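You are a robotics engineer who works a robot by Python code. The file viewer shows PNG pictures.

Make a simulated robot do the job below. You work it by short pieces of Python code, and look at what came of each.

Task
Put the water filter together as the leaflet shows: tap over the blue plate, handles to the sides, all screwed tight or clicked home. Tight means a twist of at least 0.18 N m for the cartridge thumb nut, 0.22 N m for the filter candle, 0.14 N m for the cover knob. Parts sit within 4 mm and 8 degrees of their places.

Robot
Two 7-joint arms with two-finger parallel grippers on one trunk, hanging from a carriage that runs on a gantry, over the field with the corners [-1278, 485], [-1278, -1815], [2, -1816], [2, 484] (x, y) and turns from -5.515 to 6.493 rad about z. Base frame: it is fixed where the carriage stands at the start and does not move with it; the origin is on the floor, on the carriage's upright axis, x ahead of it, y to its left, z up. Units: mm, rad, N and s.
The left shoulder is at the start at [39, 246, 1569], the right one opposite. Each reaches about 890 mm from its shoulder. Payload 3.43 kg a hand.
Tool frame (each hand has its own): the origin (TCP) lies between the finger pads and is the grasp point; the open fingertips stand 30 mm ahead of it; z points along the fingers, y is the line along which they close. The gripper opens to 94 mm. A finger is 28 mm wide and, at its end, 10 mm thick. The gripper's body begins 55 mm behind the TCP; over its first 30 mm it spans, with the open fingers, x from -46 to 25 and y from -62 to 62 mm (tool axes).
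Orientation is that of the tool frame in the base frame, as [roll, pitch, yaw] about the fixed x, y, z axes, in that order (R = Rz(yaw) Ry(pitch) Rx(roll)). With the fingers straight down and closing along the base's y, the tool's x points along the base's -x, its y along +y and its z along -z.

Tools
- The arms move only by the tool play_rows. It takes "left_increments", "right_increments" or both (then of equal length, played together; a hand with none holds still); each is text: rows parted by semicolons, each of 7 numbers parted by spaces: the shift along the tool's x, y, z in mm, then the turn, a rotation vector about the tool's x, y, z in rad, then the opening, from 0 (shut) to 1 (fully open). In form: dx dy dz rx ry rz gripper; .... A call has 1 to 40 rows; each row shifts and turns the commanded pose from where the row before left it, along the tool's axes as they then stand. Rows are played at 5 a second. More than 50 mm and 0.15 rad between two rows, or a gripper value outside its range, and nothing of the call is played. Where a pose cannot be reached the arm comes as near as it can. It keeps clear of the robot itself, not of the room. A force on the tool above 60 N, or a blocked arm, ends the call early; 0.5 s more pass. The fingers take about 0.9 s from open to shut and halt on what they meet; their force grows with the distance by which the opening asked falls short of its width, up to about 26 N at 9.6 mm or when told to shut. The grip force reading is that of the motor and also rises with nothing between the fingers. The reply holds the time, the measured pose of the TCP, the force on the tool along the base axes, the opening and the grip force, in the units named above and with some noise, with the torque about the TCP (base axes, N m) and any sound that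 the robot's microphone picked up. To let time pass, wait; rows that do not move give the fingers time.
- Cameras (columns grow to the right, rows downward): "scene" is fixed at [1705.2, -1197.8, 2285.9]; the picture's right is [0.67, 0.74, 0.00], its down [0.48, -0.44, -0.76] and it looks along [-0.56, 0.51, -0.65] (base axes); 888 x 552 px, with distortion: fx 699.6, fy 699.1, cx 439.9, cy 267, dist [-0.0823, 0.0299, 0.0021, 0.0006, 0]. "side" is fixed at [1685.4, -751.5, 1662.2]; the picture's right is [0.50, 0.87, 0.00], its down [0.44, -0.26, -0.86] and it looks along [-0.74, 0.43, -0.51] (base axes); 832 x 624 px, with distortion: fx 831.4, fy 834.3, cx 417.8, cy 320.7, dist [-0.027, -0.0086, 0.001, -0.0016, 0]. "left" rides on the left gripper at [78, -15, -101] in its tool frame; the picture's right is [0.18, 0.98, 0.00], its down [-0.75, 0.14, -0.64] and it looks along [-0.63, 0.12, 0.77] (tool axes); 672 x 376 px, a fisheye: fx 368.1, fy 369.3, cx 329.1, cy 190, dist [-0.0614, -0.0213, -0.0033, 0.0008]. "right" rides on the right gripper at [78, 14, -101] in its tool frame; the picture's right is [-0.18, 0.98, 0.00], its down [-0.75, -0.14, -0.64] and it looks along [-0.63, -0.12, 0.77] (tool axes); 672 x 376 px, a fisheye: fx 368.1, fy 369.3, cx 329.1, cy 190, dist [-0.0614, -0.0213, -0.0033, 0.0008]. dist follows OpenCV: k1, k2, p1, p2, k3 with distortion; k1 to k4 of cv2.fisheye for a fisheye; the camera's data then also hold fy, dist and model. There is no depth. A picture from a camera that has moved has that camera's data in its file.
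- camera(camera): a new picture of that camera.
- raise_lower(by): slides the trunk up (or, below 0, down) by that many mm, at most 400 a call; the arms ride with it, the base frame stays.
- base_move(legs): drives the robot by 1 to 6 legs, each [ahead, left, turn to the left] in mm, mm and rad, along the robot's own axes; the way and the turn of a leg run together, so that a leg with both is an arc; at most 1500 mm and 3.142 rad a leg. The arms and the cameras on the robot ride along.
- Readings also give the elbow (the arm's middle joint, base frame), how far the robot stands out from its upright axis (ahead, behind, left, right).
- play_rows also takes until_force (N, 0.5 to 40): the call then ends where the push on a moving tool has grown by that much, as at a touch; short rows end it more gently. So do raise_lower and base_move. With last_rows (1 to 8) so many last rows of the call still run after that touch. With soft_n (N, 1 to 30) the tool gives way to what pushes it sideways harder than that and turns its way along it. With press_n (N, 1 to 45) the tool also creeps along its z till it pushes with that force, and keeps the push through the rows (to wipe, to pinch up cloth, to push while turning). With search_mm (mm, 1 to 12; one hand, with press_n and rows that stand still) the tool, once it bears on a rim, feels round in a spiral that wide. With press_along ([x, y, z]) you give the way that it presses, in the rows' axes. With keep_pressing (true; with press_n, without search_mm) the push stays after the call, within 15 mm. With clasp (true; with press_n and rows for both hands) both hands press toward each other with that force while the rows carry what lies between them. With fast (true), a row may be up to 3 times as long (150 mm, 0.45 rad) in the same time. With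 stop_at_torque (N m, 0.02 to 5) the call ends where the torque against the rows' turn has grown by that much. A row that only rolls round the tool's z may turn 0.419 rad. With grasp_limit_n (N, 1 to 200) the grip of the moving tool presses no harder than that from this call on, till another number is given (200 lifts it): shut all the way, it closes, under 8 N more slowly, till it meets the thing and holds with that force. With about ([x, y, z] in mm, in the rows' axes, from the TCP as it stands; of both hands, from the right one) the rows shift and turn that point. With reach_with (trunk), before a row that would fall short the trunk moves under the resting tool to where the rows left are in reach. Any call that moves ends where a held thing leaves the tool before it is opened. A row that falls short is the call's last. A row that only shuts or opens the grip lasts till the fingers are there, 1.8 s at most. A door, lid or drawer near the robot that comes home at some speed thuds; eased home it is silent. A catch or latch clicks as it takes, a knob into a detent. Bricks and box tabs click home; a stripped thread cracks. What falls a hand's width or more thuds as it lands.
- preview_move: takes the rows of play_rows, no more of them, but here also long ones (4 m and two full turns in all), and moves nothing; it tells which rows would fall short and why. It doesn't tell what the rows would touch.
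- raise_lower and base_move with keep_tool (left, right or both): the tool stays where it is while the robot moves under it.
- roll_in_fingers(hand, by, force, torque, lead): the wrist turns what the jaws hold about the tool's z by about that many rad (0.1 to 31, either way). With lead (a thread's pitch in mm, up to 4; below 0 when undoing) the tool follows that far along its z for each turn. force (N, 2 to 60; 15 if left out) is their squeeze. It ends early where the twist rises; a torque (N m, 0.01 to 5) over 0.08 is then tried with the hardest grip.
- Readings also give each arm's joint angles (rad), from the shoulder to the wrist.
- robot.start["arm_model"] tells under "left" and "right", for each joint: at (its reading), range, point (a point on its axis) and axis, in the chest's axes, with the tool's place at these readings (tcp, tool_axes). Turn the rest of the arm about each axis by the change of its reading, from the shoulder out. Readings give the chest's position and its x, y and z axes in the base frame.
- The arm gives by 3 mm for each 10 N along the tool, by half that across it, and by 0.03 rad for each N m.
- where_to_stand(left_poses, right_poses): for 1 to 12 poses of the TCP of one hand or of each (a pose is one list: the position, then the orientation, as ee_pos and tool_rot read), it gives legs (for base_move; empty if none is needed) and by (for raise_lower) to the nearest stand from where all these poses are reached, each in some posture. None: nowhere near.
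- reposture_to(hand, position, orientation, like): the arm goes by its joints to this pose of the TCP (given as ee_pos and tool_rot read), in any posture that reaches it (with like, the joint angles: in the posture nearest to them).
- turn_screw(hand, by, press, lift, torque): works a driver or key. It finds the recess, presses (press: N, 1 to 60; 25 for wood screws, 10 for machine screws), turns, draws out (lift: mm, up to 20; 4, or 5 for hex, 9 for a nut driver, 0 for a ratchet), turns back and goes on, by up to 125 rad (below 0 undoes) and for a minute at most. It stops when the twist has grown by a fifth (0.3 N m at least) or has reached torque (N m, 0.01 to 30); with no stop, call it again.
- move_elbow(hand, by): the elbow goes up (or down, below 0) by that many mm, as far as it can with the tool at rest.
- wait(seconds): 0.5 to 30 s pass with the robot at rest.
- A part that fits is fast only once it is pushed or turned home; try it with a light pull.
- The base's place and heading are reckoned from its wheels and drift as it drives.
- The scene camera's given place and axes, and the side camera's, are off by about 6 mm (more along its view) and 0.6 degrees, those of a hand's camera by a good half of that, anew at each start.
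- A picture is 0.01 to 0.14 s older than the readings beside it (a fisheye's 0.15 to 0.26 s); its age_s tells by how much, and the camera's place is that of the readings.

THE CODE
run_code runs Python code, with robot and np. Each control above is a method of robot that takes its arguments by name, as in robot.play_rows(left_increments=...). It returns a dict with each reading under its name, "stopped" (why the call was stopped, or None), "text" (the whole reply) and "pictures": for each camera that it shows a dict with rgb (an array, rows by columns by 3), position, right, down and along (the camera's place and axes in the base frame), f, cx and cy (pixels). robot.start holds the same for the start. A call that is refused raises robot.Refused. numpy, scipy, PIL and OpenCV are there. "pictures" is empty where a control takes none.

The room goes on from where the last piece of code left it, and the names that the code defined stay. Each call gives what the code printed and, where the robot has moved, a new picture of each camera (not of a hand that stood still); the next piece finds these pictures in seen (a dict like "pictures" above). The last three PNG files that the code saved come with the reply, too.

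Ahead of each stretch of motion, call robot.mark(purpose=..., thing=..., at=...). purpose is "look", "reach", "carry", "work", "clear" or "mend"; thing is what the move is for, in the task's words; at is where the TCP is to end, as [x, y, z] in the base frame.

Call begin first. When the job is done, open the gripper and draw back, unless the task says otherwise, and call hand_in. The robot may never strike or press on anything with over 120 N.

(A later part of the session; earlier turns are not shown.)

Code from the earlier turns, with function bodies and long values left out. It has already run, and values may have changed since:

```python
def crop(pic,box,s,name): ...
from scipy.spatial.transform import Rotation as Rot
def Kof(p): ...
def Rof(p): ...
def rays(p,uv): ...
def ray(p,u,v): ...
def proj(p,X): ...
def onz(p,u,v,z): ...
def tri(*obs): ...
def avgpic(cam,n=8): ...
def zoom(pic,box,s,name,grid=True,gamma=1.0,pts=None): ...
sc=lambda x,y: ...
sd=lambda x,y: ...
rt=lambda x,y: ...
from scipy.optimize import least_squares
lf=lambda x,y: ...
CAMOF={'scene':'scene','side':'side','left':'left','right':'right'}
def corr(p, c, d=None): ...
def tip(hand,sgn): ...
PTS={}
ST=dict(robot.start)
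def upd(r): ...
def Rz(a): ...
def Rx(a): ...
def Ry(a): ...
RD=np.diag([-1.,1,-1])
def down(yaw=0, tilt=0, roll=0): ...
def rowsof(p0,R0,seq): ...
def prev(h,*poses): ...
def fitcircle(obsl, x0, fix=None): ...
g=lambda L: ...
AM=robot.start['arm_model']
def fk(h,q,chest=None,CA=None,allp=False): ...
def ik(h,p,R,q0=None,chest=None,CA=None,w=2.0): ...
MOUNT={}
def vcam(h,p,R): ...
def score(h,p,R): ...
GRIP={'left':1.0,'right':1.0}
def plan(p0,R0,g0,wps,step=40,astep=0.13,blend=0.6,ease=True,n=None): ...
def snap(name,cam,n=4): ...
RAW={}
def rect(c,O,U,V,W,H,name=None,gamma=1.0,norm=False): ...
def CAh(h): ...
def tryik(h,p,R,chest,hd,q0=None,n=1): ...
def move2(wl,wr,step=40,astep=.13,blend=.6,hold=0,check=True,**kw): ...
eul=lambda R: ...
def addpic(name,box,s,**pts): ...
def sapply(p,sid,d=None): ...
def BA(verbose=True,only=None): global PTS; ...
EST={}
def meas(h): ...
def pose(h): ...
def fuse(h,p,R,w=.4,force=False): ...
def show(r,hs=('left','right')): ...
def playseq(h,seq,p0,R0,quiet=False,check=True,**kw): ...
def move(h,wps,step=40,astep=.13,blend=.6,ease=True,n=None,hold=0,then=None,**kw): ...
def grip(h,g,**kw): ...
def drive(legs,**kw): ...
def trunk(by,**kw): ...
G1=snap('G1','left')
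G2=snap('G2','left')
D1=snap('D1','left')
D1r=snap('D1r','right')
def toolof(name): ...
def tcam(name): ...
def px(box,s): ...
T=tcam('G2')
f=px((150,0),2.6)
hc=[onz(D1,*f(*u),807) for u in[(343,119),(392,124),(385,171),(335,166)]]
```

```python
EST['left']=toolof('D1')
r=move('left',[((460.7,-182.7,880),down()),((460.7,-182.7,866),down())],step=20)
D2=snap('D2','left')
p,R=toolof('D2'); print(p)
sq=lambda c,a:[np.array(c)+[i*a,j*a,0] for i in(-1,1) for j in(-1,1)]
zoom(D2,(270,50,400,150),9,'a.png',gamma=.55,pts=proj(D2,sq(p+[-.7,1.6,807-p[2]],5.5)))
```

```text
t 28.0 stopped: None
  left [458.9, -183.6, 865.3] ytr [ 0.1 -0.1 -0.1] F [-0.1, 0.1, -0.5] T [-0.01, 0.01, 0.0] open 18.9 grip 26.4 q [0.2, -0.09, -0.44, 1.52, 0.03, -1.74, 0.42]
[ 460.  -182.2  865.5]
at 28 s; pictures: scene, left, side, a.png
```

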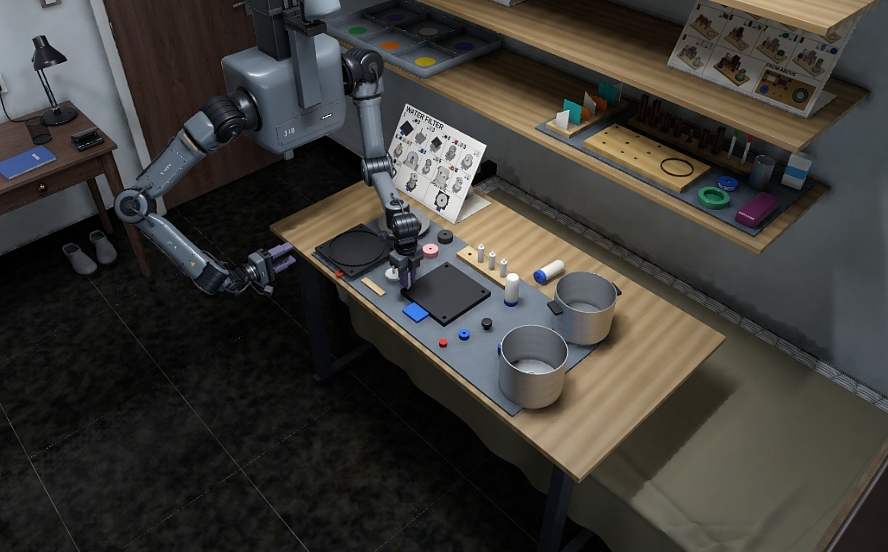

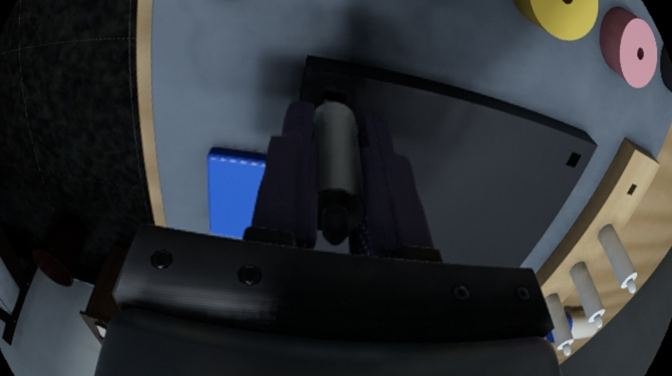

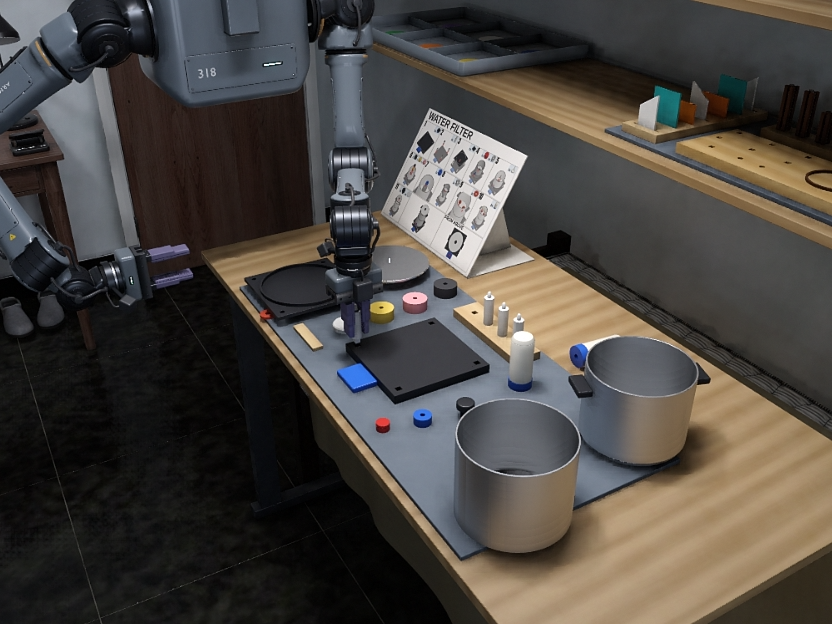

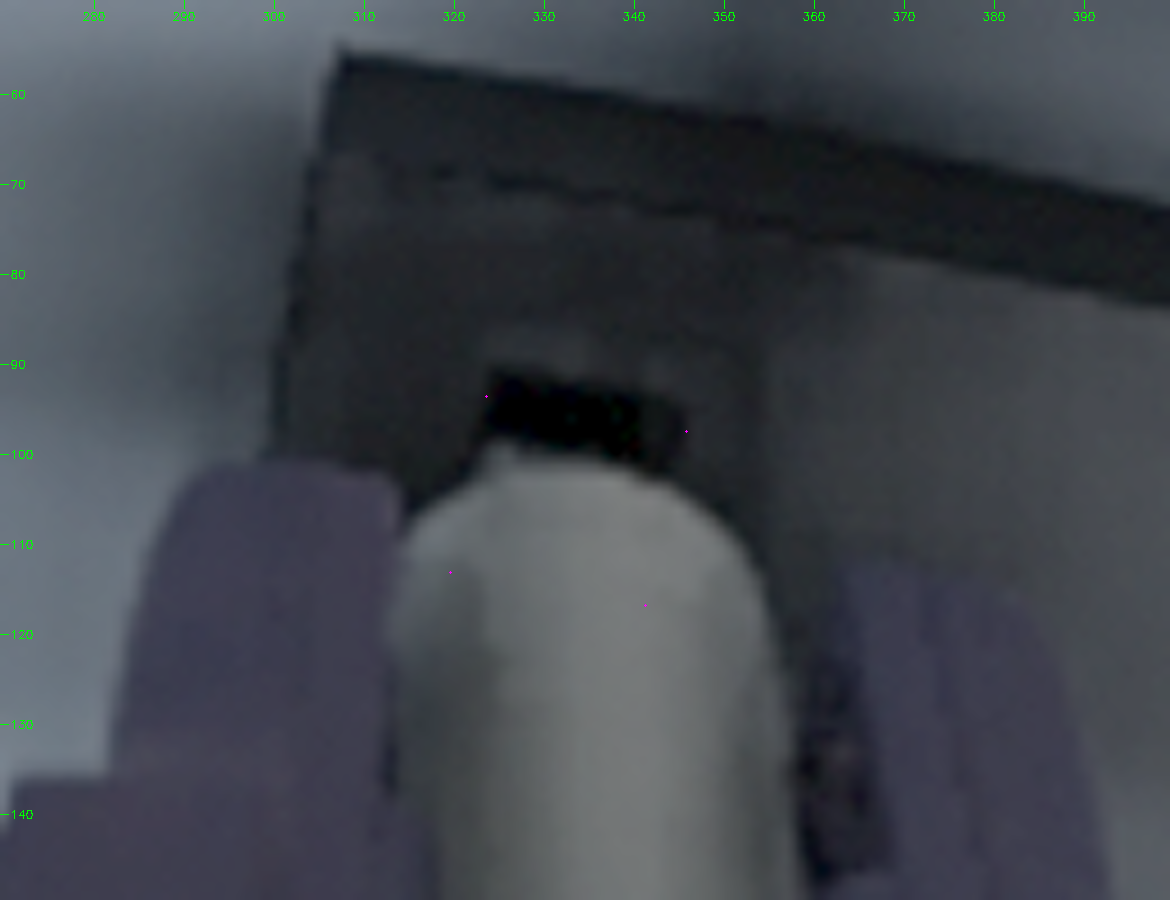

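```python
robot.mark(purpose='work',thing='first leg',at=[459.7,-182.7,848])
p,R=pose('left'); print(p)
r=move('left',[(p+[-1.1,0,-3],down()),(p+[-1.1,0,-20],down())],step=3,until_force=8)
```

```text
[ 460.  -183.1  865.7]
t 29.7 stopped: stopped in row 6 (left hand): the force on the tool changed by as much as was asked; the commanded pose now lies on the row's line, as far along as the tool got
  left [457.4, -184.2, 859.4] ytr [ 0.1 -0.1 -0.1] F [0.2, 0.0, 1.3] T [-0.03, -0.01, 0.0] open 18.9 grip 25.6 q [0.19, -0.09, -0.44, 1.51, 0.03, -1.72, 0.42]
at 30 s; pictures: scene, left, side
```

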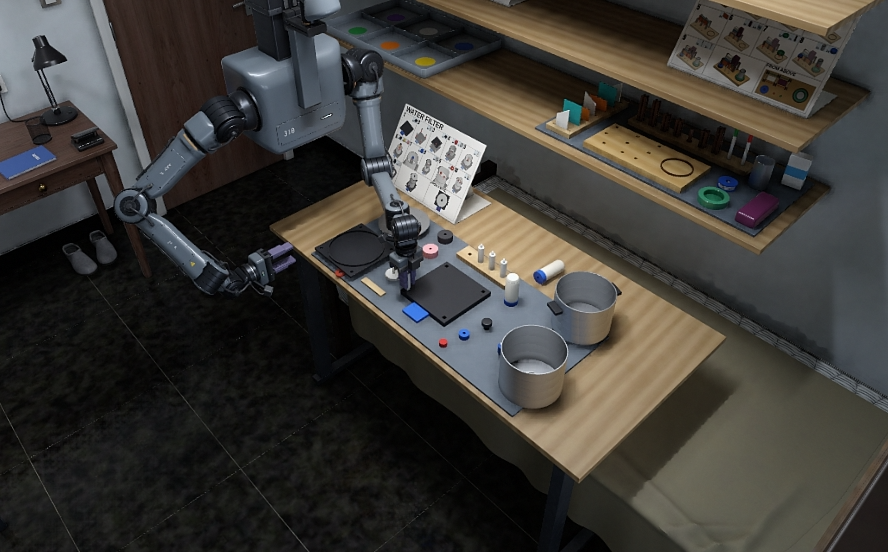

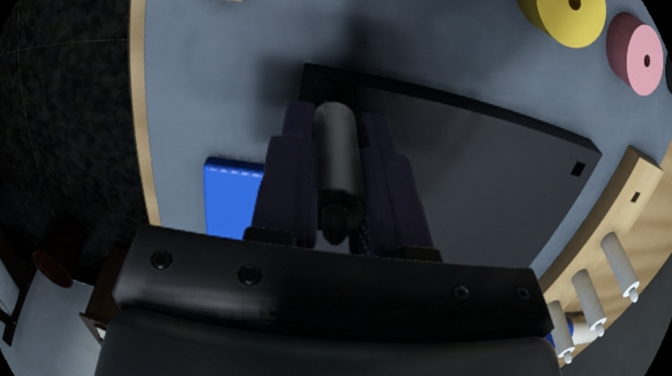

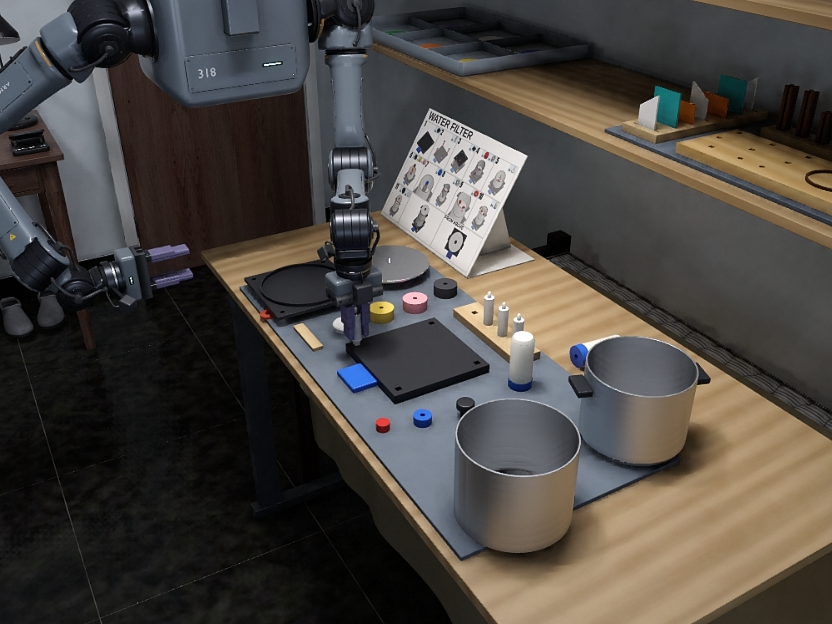

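```python
D3=snap('D3','left'); p,R=toolof('D3'); print(p)
zoom(D3,(270,50,400,150),9,'a.png',gamma=.5,pts=proj(D3,sq(p+[-.7,1.6,807-p[2]],5.5)))
def still(h,n=2,**kw):
    p0,R0=pose(h); return playseq(h,[(p0,R0,GRIP[h])]*n,p0,R0,check=False,**kw)
r=still('left',3,press_n=18,search_mm=3)
D4=snap('D4','left'); print(toolof('D4')[0])
zoom(D4,(270,50,400,260),5,'b.png',gamma=.5)
```

```text
[ 458.8 -182.8  859.2]
t 33.0 stopped: stopped in row 3 (left hand): it sank and bears again, or is held from two sides; the commanded pose is now the measured one
  left [460.0, -183.0, 847.3] ytr [0.1 0.3 0.3] F [1.7, 3.0, -0.4] T [0.07, -0.07, -0.03] open 18.9 grip 26.2 q [0.2, -0.09, -0.45, 1.48, 0.04, -1.69, 0.42]
  > left_mean force: [-0.55, 0.33, 7.66]
  > right_mean force: [-0.06, 0.03, -0.05]
  > the left tool went since the first touch: [1.4, 0.1, -11.8]
  > heard: snap
[ 459.5 -182.4  847.2]
at 33 s; pictures: scene, left, side, a.png, b.png
```

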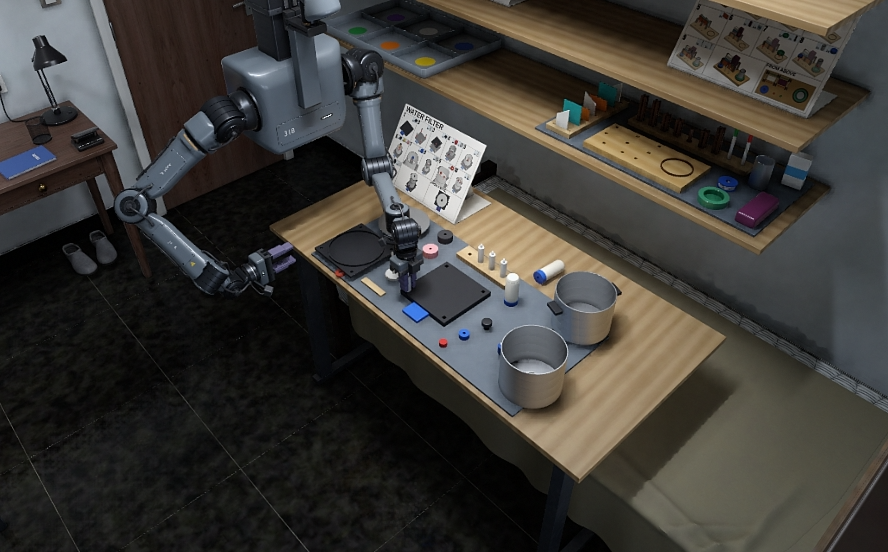

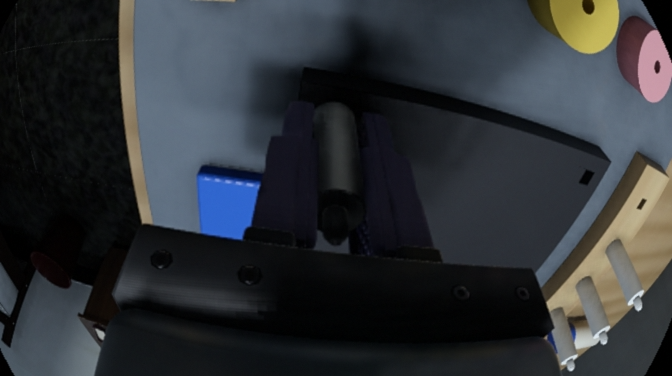

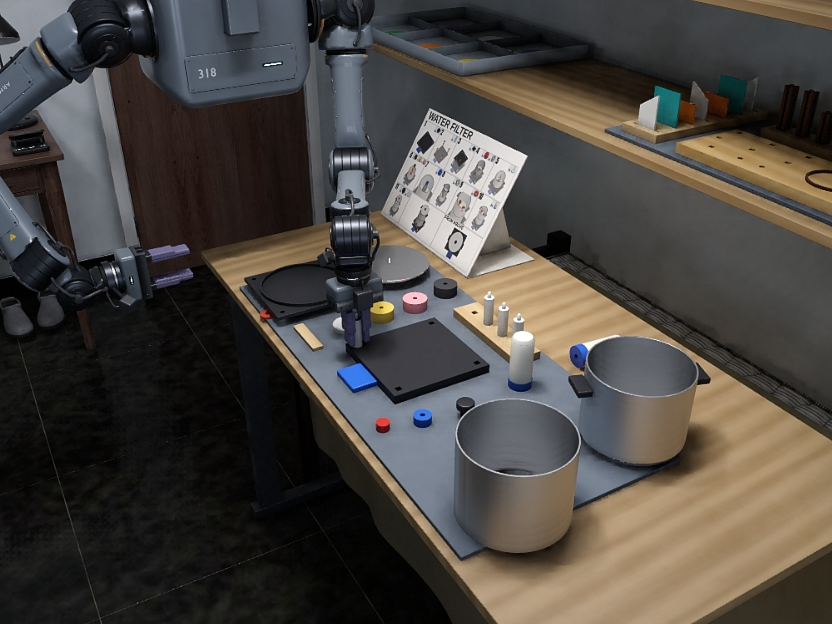

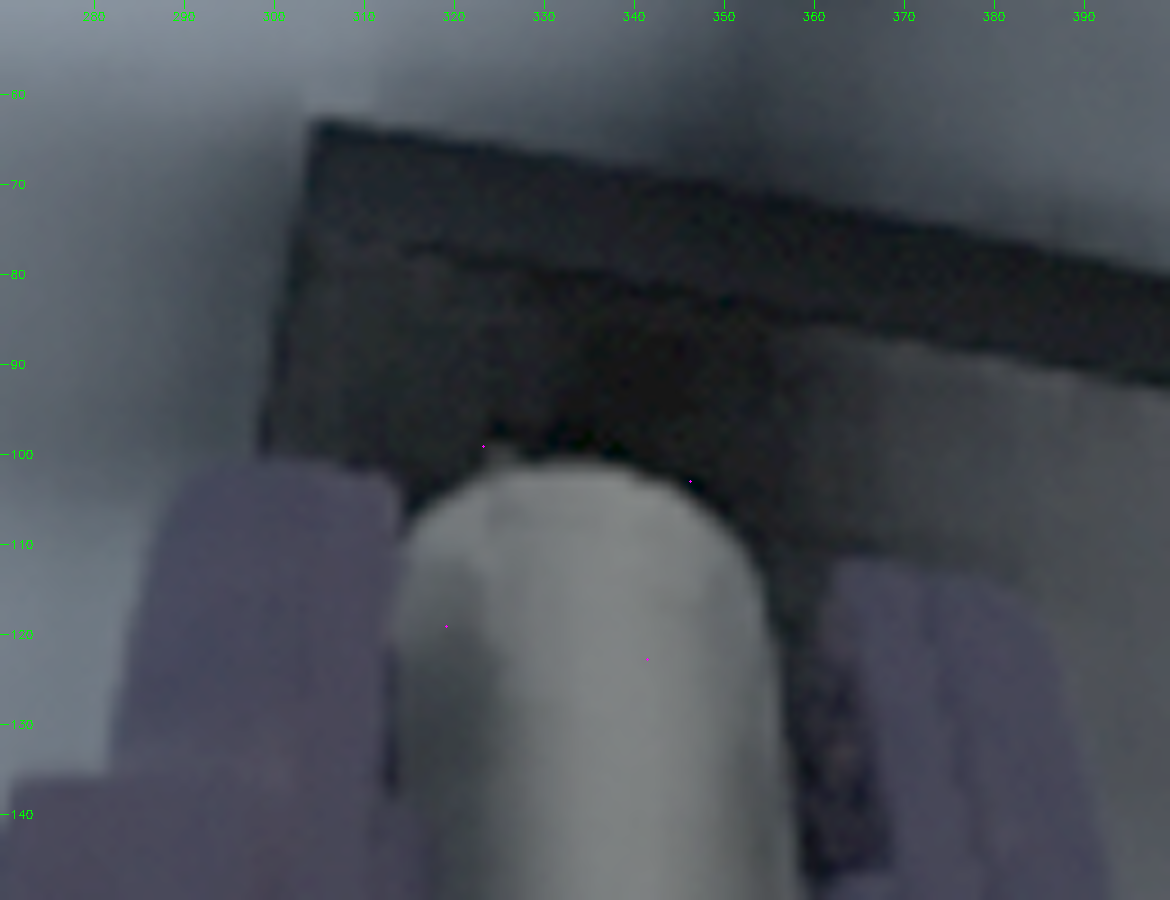

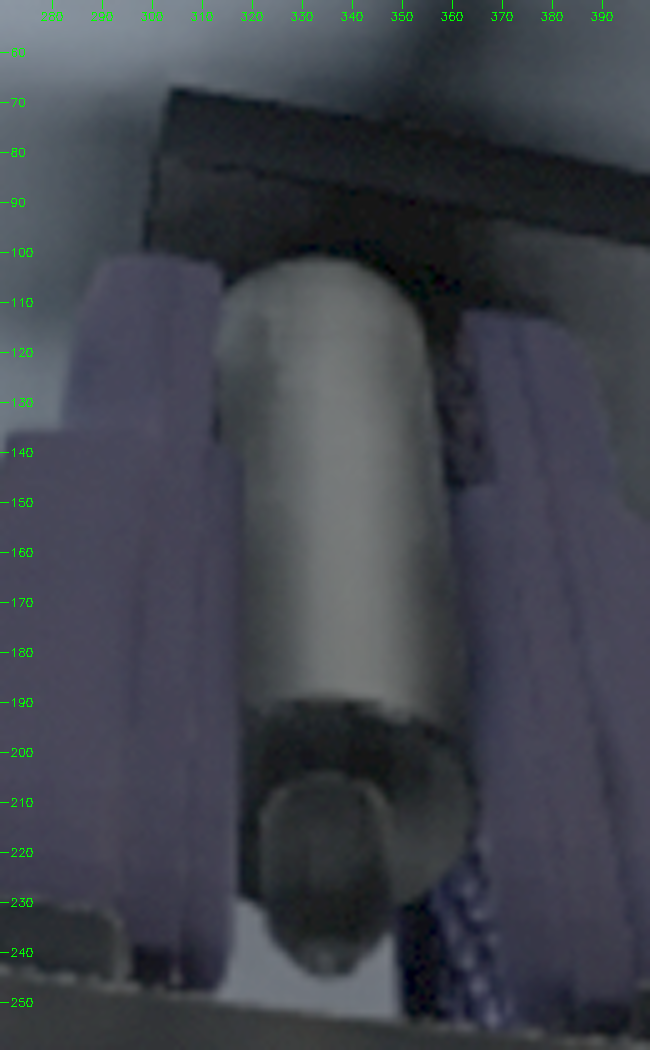

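```python
def pull(h,d=2.5,f=4):
    p,R=pose(h)
    r=move(h,[(p+[0,0,d],R)],n=3,ease=False,hold=2,until_force=f,quiet=True,check=False)
    print('pull: dz %.1f'%(r[h+'_ee_pos'][2]-p[2]),r[h+'_contact_force'],r.get(h+'_mean force'),r['stopped'],r.get('heard'))
    return r
def release(h,g,wps,n0=3,**kw):
    p0,R0=pose(h)
    seq=[(p0,R0,g)]+plan(p0,R0,g,wps,kw.pop('step',40),.13,kw.pop('blend',.6))
    return playseq(h,seq,p0,R0,**kw)
pull('left')
```

```text
pull: dz 0.0 [-1.2, 1.1, -0.8] None stopped in row 4 (left hand): the force on the tool changed by as much as was asked; the commanded pose now lies on the row's line, as far along as the tool got None
at 34 s; pictures: scene, side
```

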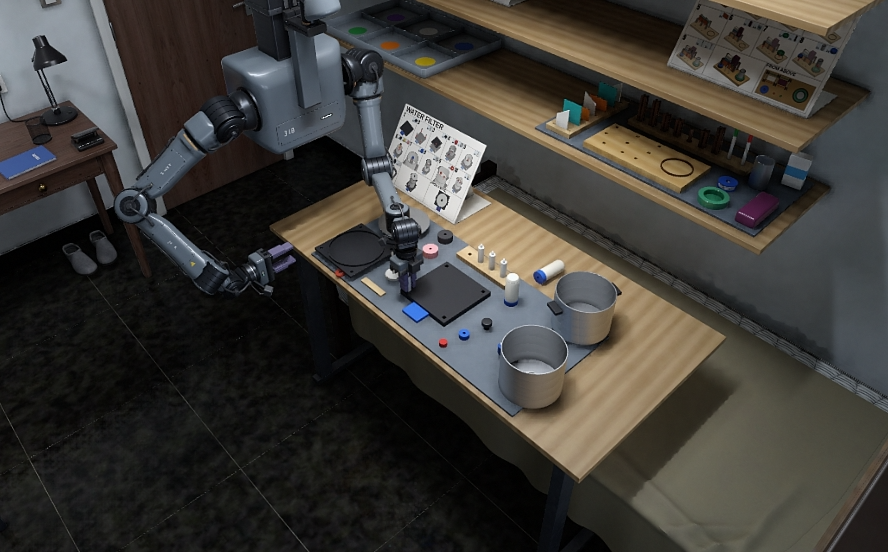

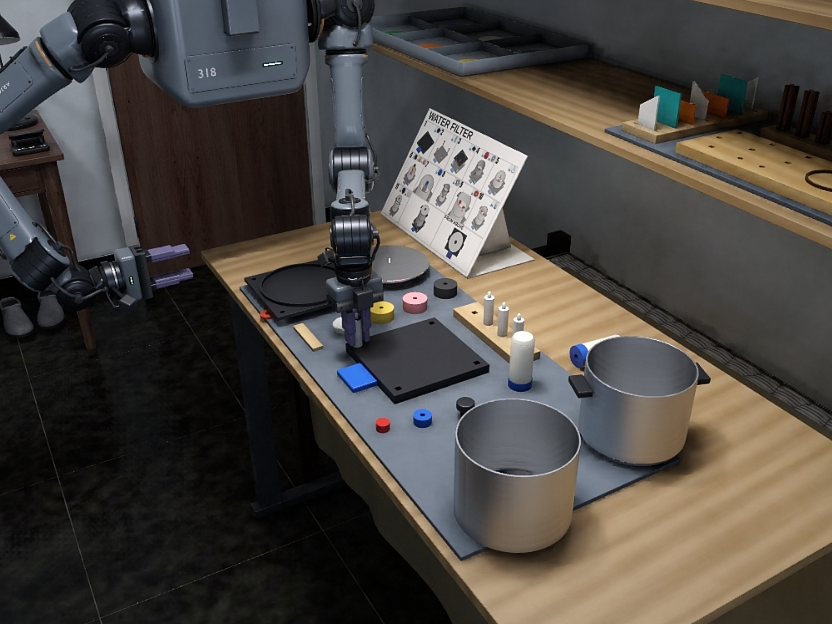

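```python
def fetch_leg(name,x,y=79.8):
    p,R=pose('left')
    robot.mark(purpose='reach',thing=name,at=[x,y,848])
    release('left',0.45,[(p+[0,0,78],down()),((x,y,925),down()),((x,y,885),down())],blend=.5,quiet=True)
    r=move('left',[((x,y,848),down())],step=20,then=0.0)
    assert 17<r['left_opening']<21
def set_leg(name,hx,hy):
    p,R=pose('left')
    robot.mark(purpose='carry',thing=name,at=[hx,hy,847])
    move('left',[(p+[0,0,16],down())],step=9,ease=False,quiet=True)
    move('left',[(p+[0,0,45],down()),((hx,hy,p[2]+45),down()),((hx,hy,872),down())],blend=.4,quiet=True)
    c=snap(name,'left'); print('over hole',toolof(name)[0])
    return c
fetch_leg('second leg',518.5)
E2=set_leg('second leg',459.6,-17.4)
p,R=toolof('second leg')
zoom(E2,(270,40,400,150),8,'a.png',gamma=.5,pts=proj(E2,sq(p+[-.7,1.6,807-p[2]],5.5)))
```

```text
NOT PLAYED: left hand would fall short: row 7, 8, 9, 10, 11 (row 7: the arm would meet the robot's body; short by 24.0 mm and 0.0 rad; another posture of the arm reaches the last pose; with reach_with the robot looks for a place from which the rows are in reach)
Traceback (most recent call last):
  File "code30", line 15, in <module>
    fetch_leg('second leg',518.5)
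    ~~~~~~~~~^^^^^^^^^^^^^^^^^^^^
  File "code30", line 5, in fetch_leg
    release('left',0.45,[(p+[0,0,78],down()),((x,y,925),down()),((x,y,885),down())],blend=.5,quiet=True)
    ~~~~~~~^^^^^^^^^^^^^^^^^^^^^^^^^^^^^^^^^^^^^^^^^^^^^^^^^^^^^^^^^^^^^^^^^^^^^^^^^^^^^^^^^^^^^^^^^^^^^
  File "code29", line 10, in release
    return playseq(h,seq,p0,R0,**kw)
  File "code23", line 27, in playseq
    print('NOT PLAYED:',pr['text']); raise RuntimeError('unreachable')
                                     ^^^^^^^^^^^^^^^^^^^^^^^^^^^^^^^^^
RuntimeError: unreachable
at 34 s; pictures: scene, side
```

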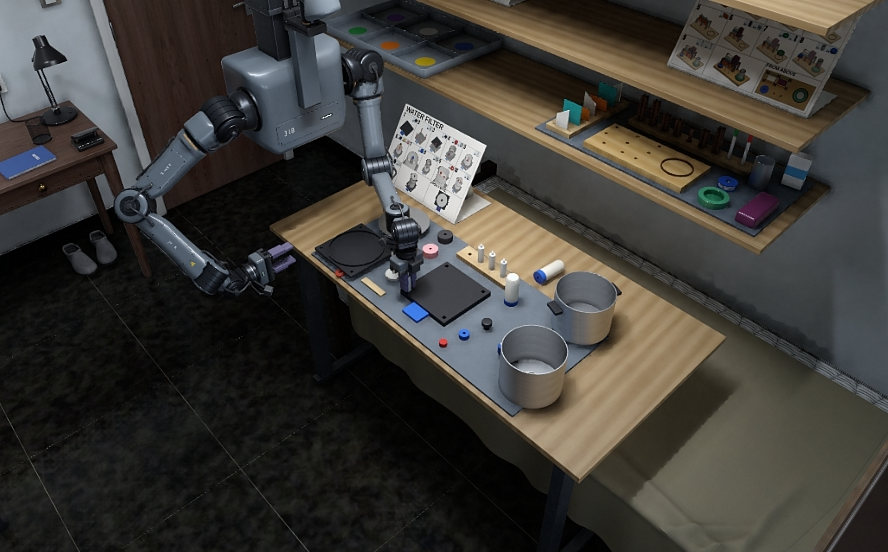

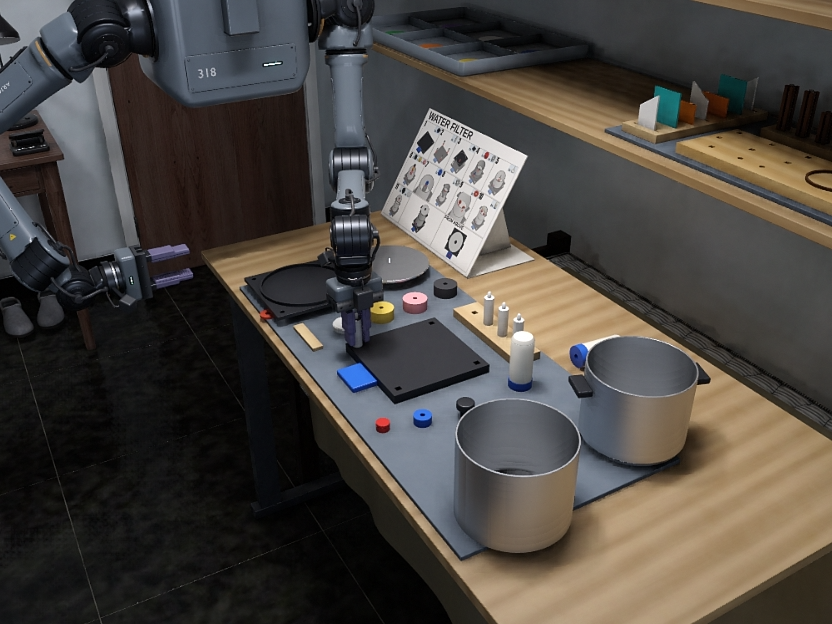

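```python
def heading(): 
    a=np.array(ST['chest axes'])[0]; return np.degrees(np.arctan2(a[1],a[0]))
def iksw(h,p,R,j,val,q0=None,chest=None,CA=None):
    rg=np.array(AM[h]['range'])
    if q0 is None: q0=np.array(ST[h+'_joint angles'])
    q0=np.clip(q0,rg[:,0]+1e-3,rg[:,1]-1e-3)
    def res(q):
        P_,Rt=fk(h,q,chest,CA)
        return np.r_[P_-p,300*Rot.from_matrix(Rt@R.T).as_rotvec(),10*(q[j]-val)]
    s=least_squares(res,q0,bounds=(rg[:,0],rg[:,1]))
    return s.x,np.linalg.norm(s.fun[:6])
def repost(h,p,R,q,dry=False):
    q0=np.array(ST[h+'_joint angles'])
    path=[fk(h,q0+(q-q0)*t,allp=True) for t in np.linspace(0,1,7)]
    print('joint path',[x[0].round().astype(int).tolist() for x in path],'elbow end',path[-1][2][3])
    if dry: return
    r=upd(robot.reposture_to(hand=h,position=[float(x) for x in p],orientation=[float(x) for x in eul(R)],like=[float(x) for x in q]))
    fuse(h,np.array(p,float),R); show(r,(h,))
    if r['stopped']: raise RuntimeError('stopped')
    return r
p,R=pose('left')
robot.mark(purpose='reach',thing='second leg',at=[518.5,79.8,848])
release('left',0.45,[(p+[0,0,88],down())])
q,e=iksw('left',np.array([518.5,79.8,935]),down(),1,0.5); print(np.round(q,2).tolist(),e)
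repost('left',[518.5,79.8,935],down(),q,dry=True)
```

```text
t 36.3 stopped: None
  left [459.8, -183.9, 935.7] ytr [ 0.1  0.1 -0.2] F [0.0, -0.2, -0.1] T [0.02, 0.03, 0.03] open 42.0 grip 0.1 q [0.23, -0.1, -0.44, 1.68, 0.04, -1.92, 0.42]
[0.4, 0.28, -0.32, 1.5, 1.02, -2.01, -0.78] 0.07982560020486303
joint path [[460, -184, 936], [472, -141, 927], [484, -97, 921], [494, -53, 920], [504, -8, 921], [512, 36, 926], [518, 80, 935]] elbow end [ 193.8   99.6 1057.7]
at 36 s; pictures: scene, left, side
```

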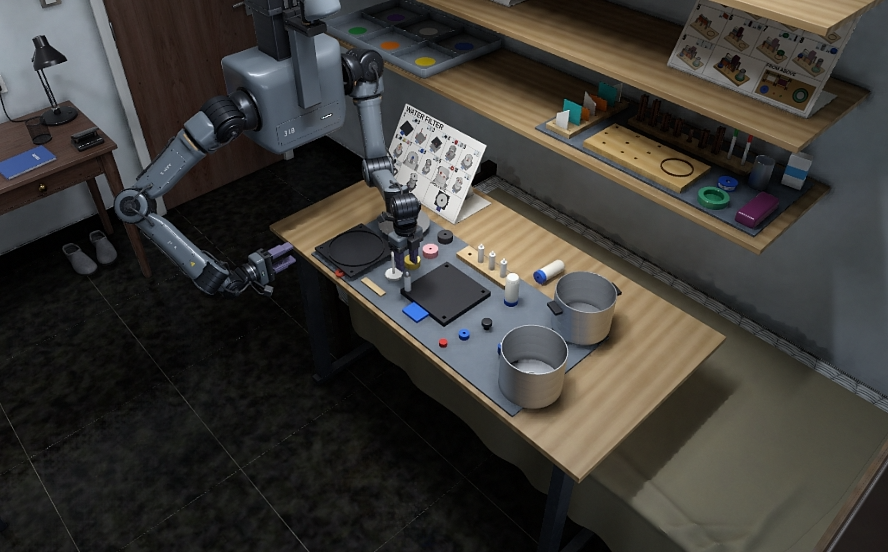

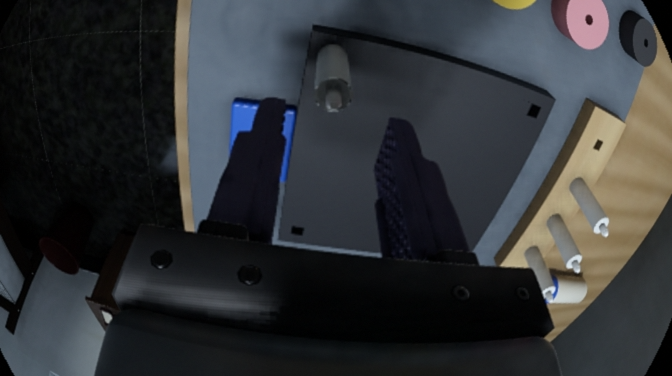

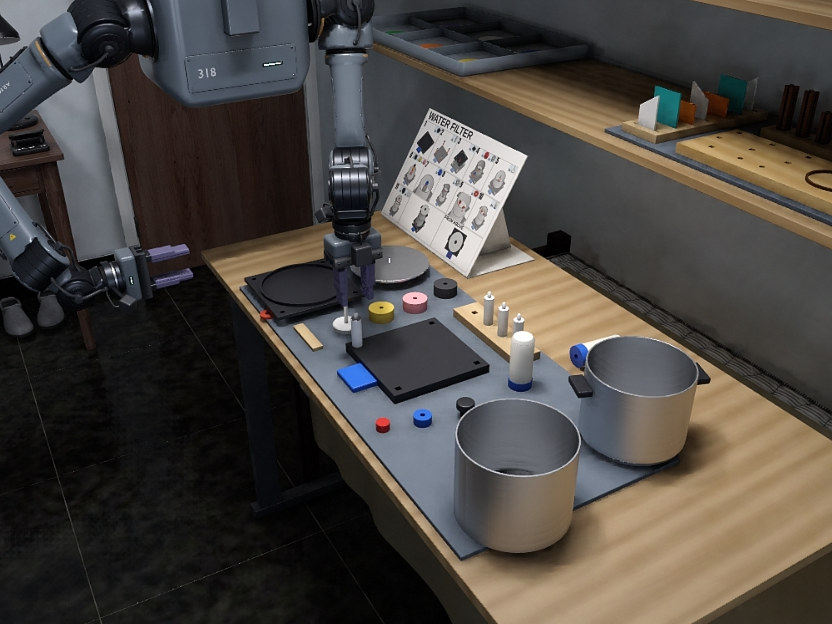

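```python
for p in ([518.5,79.8,935],[518.5,79.8,848],[619,80,925],[625,-183,848],[625,-183,895],[460,-17,893]):
    print(p)
    for v in (-.2,-.1,0,.1,.2):
        q,e=iksw('left',np.array(p),down(),1,v); print('   ',np.round(q,2).tolist(),round(e,1))
```

```text
[518.5, 79.8, 935]
    [0.45, -0.17, 0.56, 1.5, -1.02, -2.01, 0.51] 0.0
    [0.37, -0.1, 0.4, 1.56, -0.67, -1.94, 0.29] 0.0
    [0.31, 0.0, 0.2, 1.6, -0.18, -1.91, -0.02] 0.0
    [0.3, 0.1, 0.02, 1.59, 0.27, -1.91, -0.3] 0.0
    [0.34, 0.2, -0.16, 1.55, 0.71, -1.95, -0.58] 0.0
[518.5, 79.8, 848]
    [0.31, 0.02, 0.27, 1.36, -0.61, -1.68, 0.34] 0.1
    [0.31, 0.02, 0.27, 1.36, -0.6, -1.68, 0.34] 0.0
    [0.31, 0.02, 0.27, 1.36, -0.6, -1.68, 0.34] 0.0
    [0.35, 0.06, -0.08, 1.3, 0.92, -1.68, -0.87] 0.0
    [0.35, 0.06, -0.08, 1.3, 0.92, -1.68, -0.87] 0.0
[619, 80, 925]
    [0.62, 0.06, 0.15, 1.1, -0.25, -1.72, 0.09] 0.0
    [0.62, 0.06, 0.15, 1.1, -0.25, -1.72, 0.09] 0.0
    [0.62, 0.06, 0.15, 1.1, -0.25, -1.72, 0.09] 0.0
    [0.63, 0.07, -0.02, 1.07, 0.44, -1.72, -0.46] 0.0
    [0.63, 0.07, -0.02, 1.07, 0.44, -1.72, -0.46] 0.0
[625, -183, 848]
    [0.85, -0.2, -0.27, 0.47, -0.31, -1.32, 0.62] 0.0
    [0.93, -0.19, -0.33, 0.35, -0.49, -1.24, 0.82] 0.0
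    [0.93, -0.19, -0.33, 0.35, -0.49, -1.24, 0.82] 0.1
    [0.93, -0.19, -0.33, 0.35, -0.5, -1.24, 0.82] 0.2
    [0.93, -0.19, -0.33, 0.35, -0.5, -1.24, 0.82] 0.2
[625, -183, 895]
    [0.76, -0.2, -0.22, 0.74, -0.29, -1.53, 0.58] 0.0
    [0.99, -0.15, -0.37, 0.41, -0.9, -1.27, 1.2] 0.0
    [0.99, -0.14, -0.37, 0.41, -0.9, -1.27, 1.2] 0.1
    [0.99, -0.14, -0.37, 0.41, -0.9, -1.27, 1.2] 0.1
    [0.99, -0.14, -0.37, 0.41, -0.9, -1.27, 1.2] 0.1
[460, -17, 893]
    [0.16, -0.2, 0.24, 1.69, -0.8, -1.89, 0.56] 0.0
    [0.11, -0.1, 0.07, 1.73, -0.39, -1.86, 0.32] 0.0
    [0.1, 0.0, -0.09, 1.74, 0.03, -1.84, 0.06] 0.0
    [0.13, 0.1, -0.26, 1.73, 0.47, -1.86, -0.21] 0.0
    [0.21, 0.2, -0.45, 1.67, 0.92, -1.91, -0.47] 0.0
at 36 s; pictures: none, as the robot has not moved
```

```python
q,e=iksw('left',np.array([518.5,79.8,935]),down(),1,0.06)
repost('left',[518.5,79.8,935],down(),q)
E1=snap('E1','left')
zoom(E1,(230,20,430,260),4,'b.png',gamma=.7,pts=proj(E1,[PTS[k] for k in('leg2s','leg3s','leg4s')]))
prev('left',((518.5,79.8,848),down()),((518.5,79.8,893),down()),((625,-183,893),down()),((625,-183,848),down()))
prev('left',((518.5,79.8,848),down()),((518.5,79.8,893),down()),((460,-17,893),down()),((460,-17,848),down()))
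```

```text
joint path [[460, -184, 936], [477, -141, 933], [492, -98, 930], [503, -54, 929], [511, -9, 930], [517, 35, 932], [519, 80, 935]] elbow end [ 169.7   39.1 1035.8]
Traceback (most recent call last):
  File "code33", line 3, in <module>
    repost('left',[518.5,79.8,935],down(),q)
    ~~~~~~^^^^^^^^^^^^^^^^^^^^^^^^^^^^^^^^^^
  File "code31", line 18, in repost
    r=upd(robot.reposture_to(hand=h,position=[float(x) for x in p],orientation=[float(x) for x in eul(R)],like=[float(x) for x in q]))
          ~~~~~~~~~~~~~~~~~~^^^^^^^^^^^^^^^^^^^^^^^^^^^^^^^^^^^^^^^^^^^^^^^^^^^^^^^^^^^^^^^^^^^^^^^^^^^^^^^^^^^^^^^^^^^^^^^^^^^^^^^^^
Refused: it found no way there; nothing moved
at 36 s; pictures: scene, side
```

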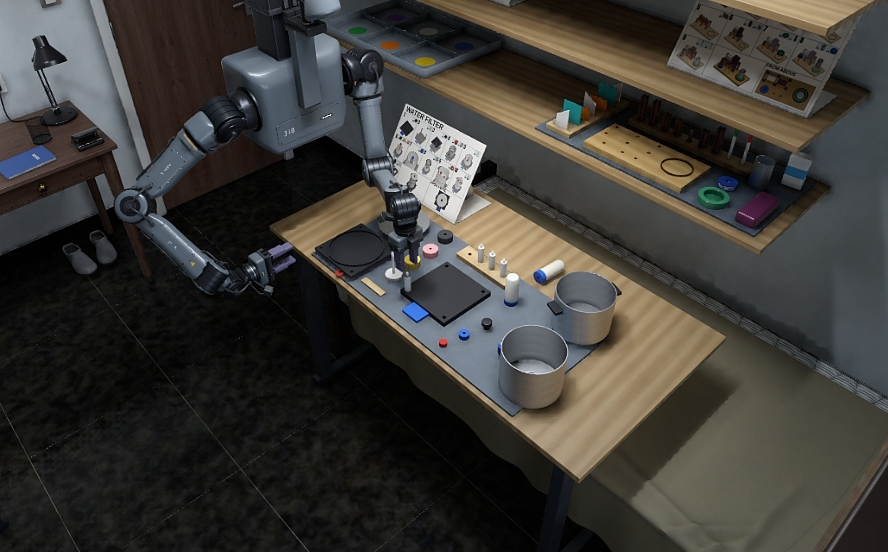

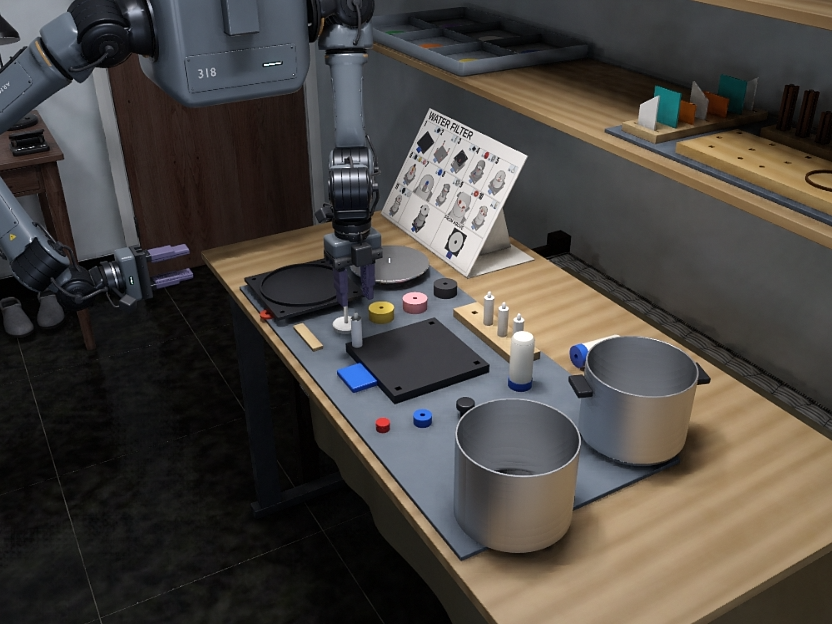

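```python
prev('left',((490,-60,920),down(0,10)),((518.5,79.8,912),down(0,7)),((518.5,79.8,880),down()),((518.5,79.8,848),down()))
prev('left',((490,-60,920),down(0,10)),((518.5,79.8,912),down(0,7)),((518.5,79.8,880),down()),((518.5,79.8,848),down()),((518.5,79.8,875),down()),((460,-17,875),down()),((460,-17,848),down()))
prev('left',((490,-60,920),down(0,10)),((518.5,79.8,912),down(0,7)),((518.5,79.8,880),down()),((518.5,79.8,848),down()),((518.5,79.8,875),down()),((625,-183,875),down()),((625,-183,846),down()),((625,-183,920),down()),((569,80,915),down(0,5)),((569,80,848),down()),((569,80,875),down()),((625,-17,875),down()),((625,-17,846),down()))
```

```text
every row is in reach
every row is in reach
every row is in reach
at 36 s; pictures: scene, side
```

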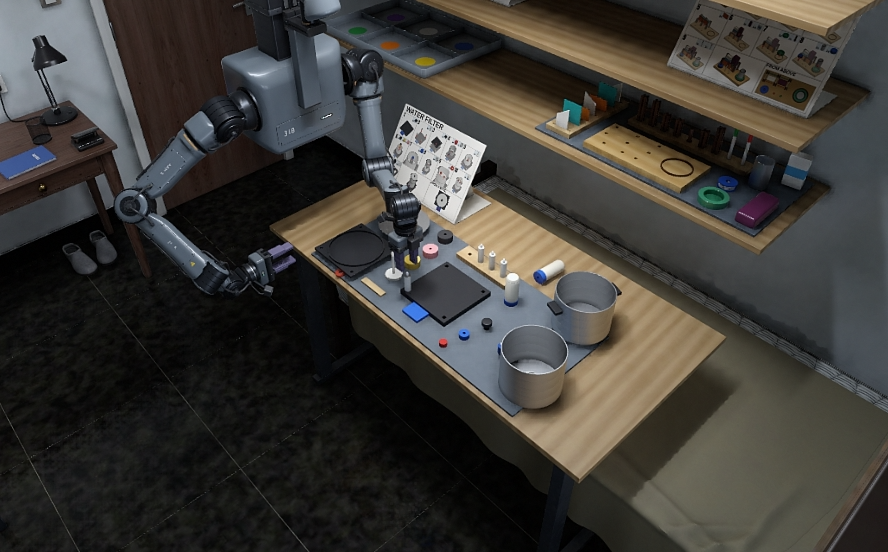

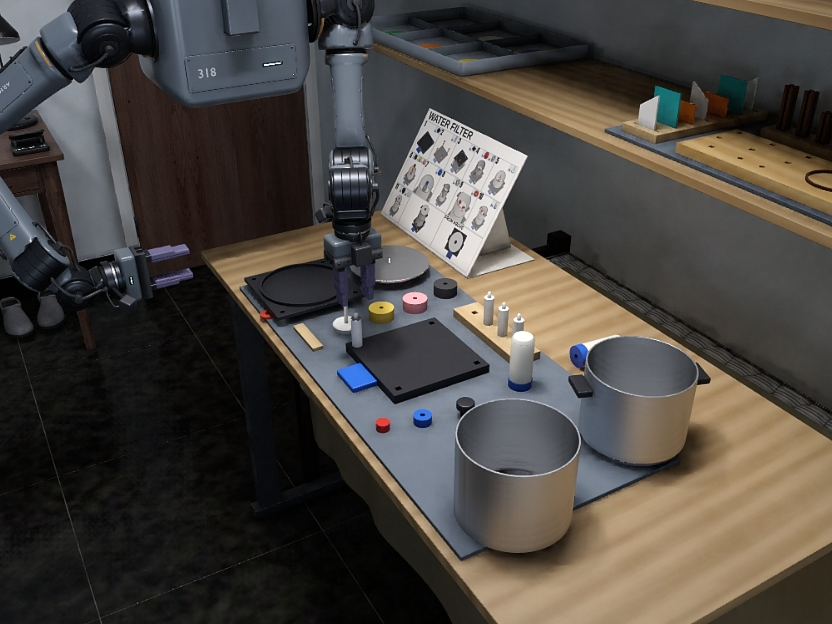

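```python
def fetch_leg(name,x,y=79.8,rel=True):
    p,R=pose('left')
    robot.mark(purpose='reach',thing=name,at=[x,y,848])
    W=[((x,y,916),down(0,6)),((x,y,880),down()),((x,y,848),down())]
    p0,R0=p,R
    if rel: seq=[(p,R,0.45)]+plan(p,R,0.45,[(p+[0,0,35],down()),(p+[0,0,72],down(0,8))]+W,40,.13,.45)
    else: seq=plan(p,R,0.45,[((490,-60,922),down(0,10))]+W,40,.13,.45)
    seq.append((seq[-1][0],seq[-1][1],0.45)); seq.append((seq[-1][0],seq[-1][1],0.0))
    r=playseq('left',seq,p0,R0)
    assert 17<r['left_opening']<21
def set_leg(name,hx,hy):
    p,R=pose('left')
    robot.mark(purpose='carry',thing=name,at=[hx,hy,847])
    seq=plan(p,R,0,[(p+[0,0,16],down())],8,ease=False)
    seq+=plan(seq[-1][0],down(),0,[(p+[0,0,30],down()),((hx,hy,p[2]+30),down()),((hx,hy,868),down())],35,.13,.25)
    playseq('left',seq,p,R)
    c=snap(name,'left'); p,R=toolof(name); print('over hole',p)
    zoom(c,(270,40,400,150),8,'a.png',gamma=.5,pts=proj(c,sq(p+[-.7,1.6,807-p[2]],5.5)))
    return c
fetch_leg('second leg',518.5,rel=False)
E2=set_leg('second leg',459.8,-17.4)
```

```text
t 40.2 stopped: None
  left [517.0, 78.4, 848.6] ytr [ 0.1 -0.1  0. ] F [0.1, 0.2, 0.4] T [0.02, 0.01, 0.01] open 19.1 grip 25.9 q [0.27, 0.03, 0.16, 1.4, -0.14, -1.68, -0.02]
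  > left_mean force: [0.0, 0.23, 0.09]
  > right_mean force: [-0.11, 0.1, 0.16]
t 42.5 stopped: None
  left [458.6, -15.7, 868.0] ytr [ 0.1 -0.2 -0. ] F [0.5, -0.1, -0.3] T [-0.05, 0.02, -0.01] open 19.1 grip 25.6 q [0.1, -0.06, 0.03, 1.67, -0.32, -1.78, 0.29]
over hole [460.7 -15.7 868. ]
at 43 s; pictures: scene, left, side, a.png
```

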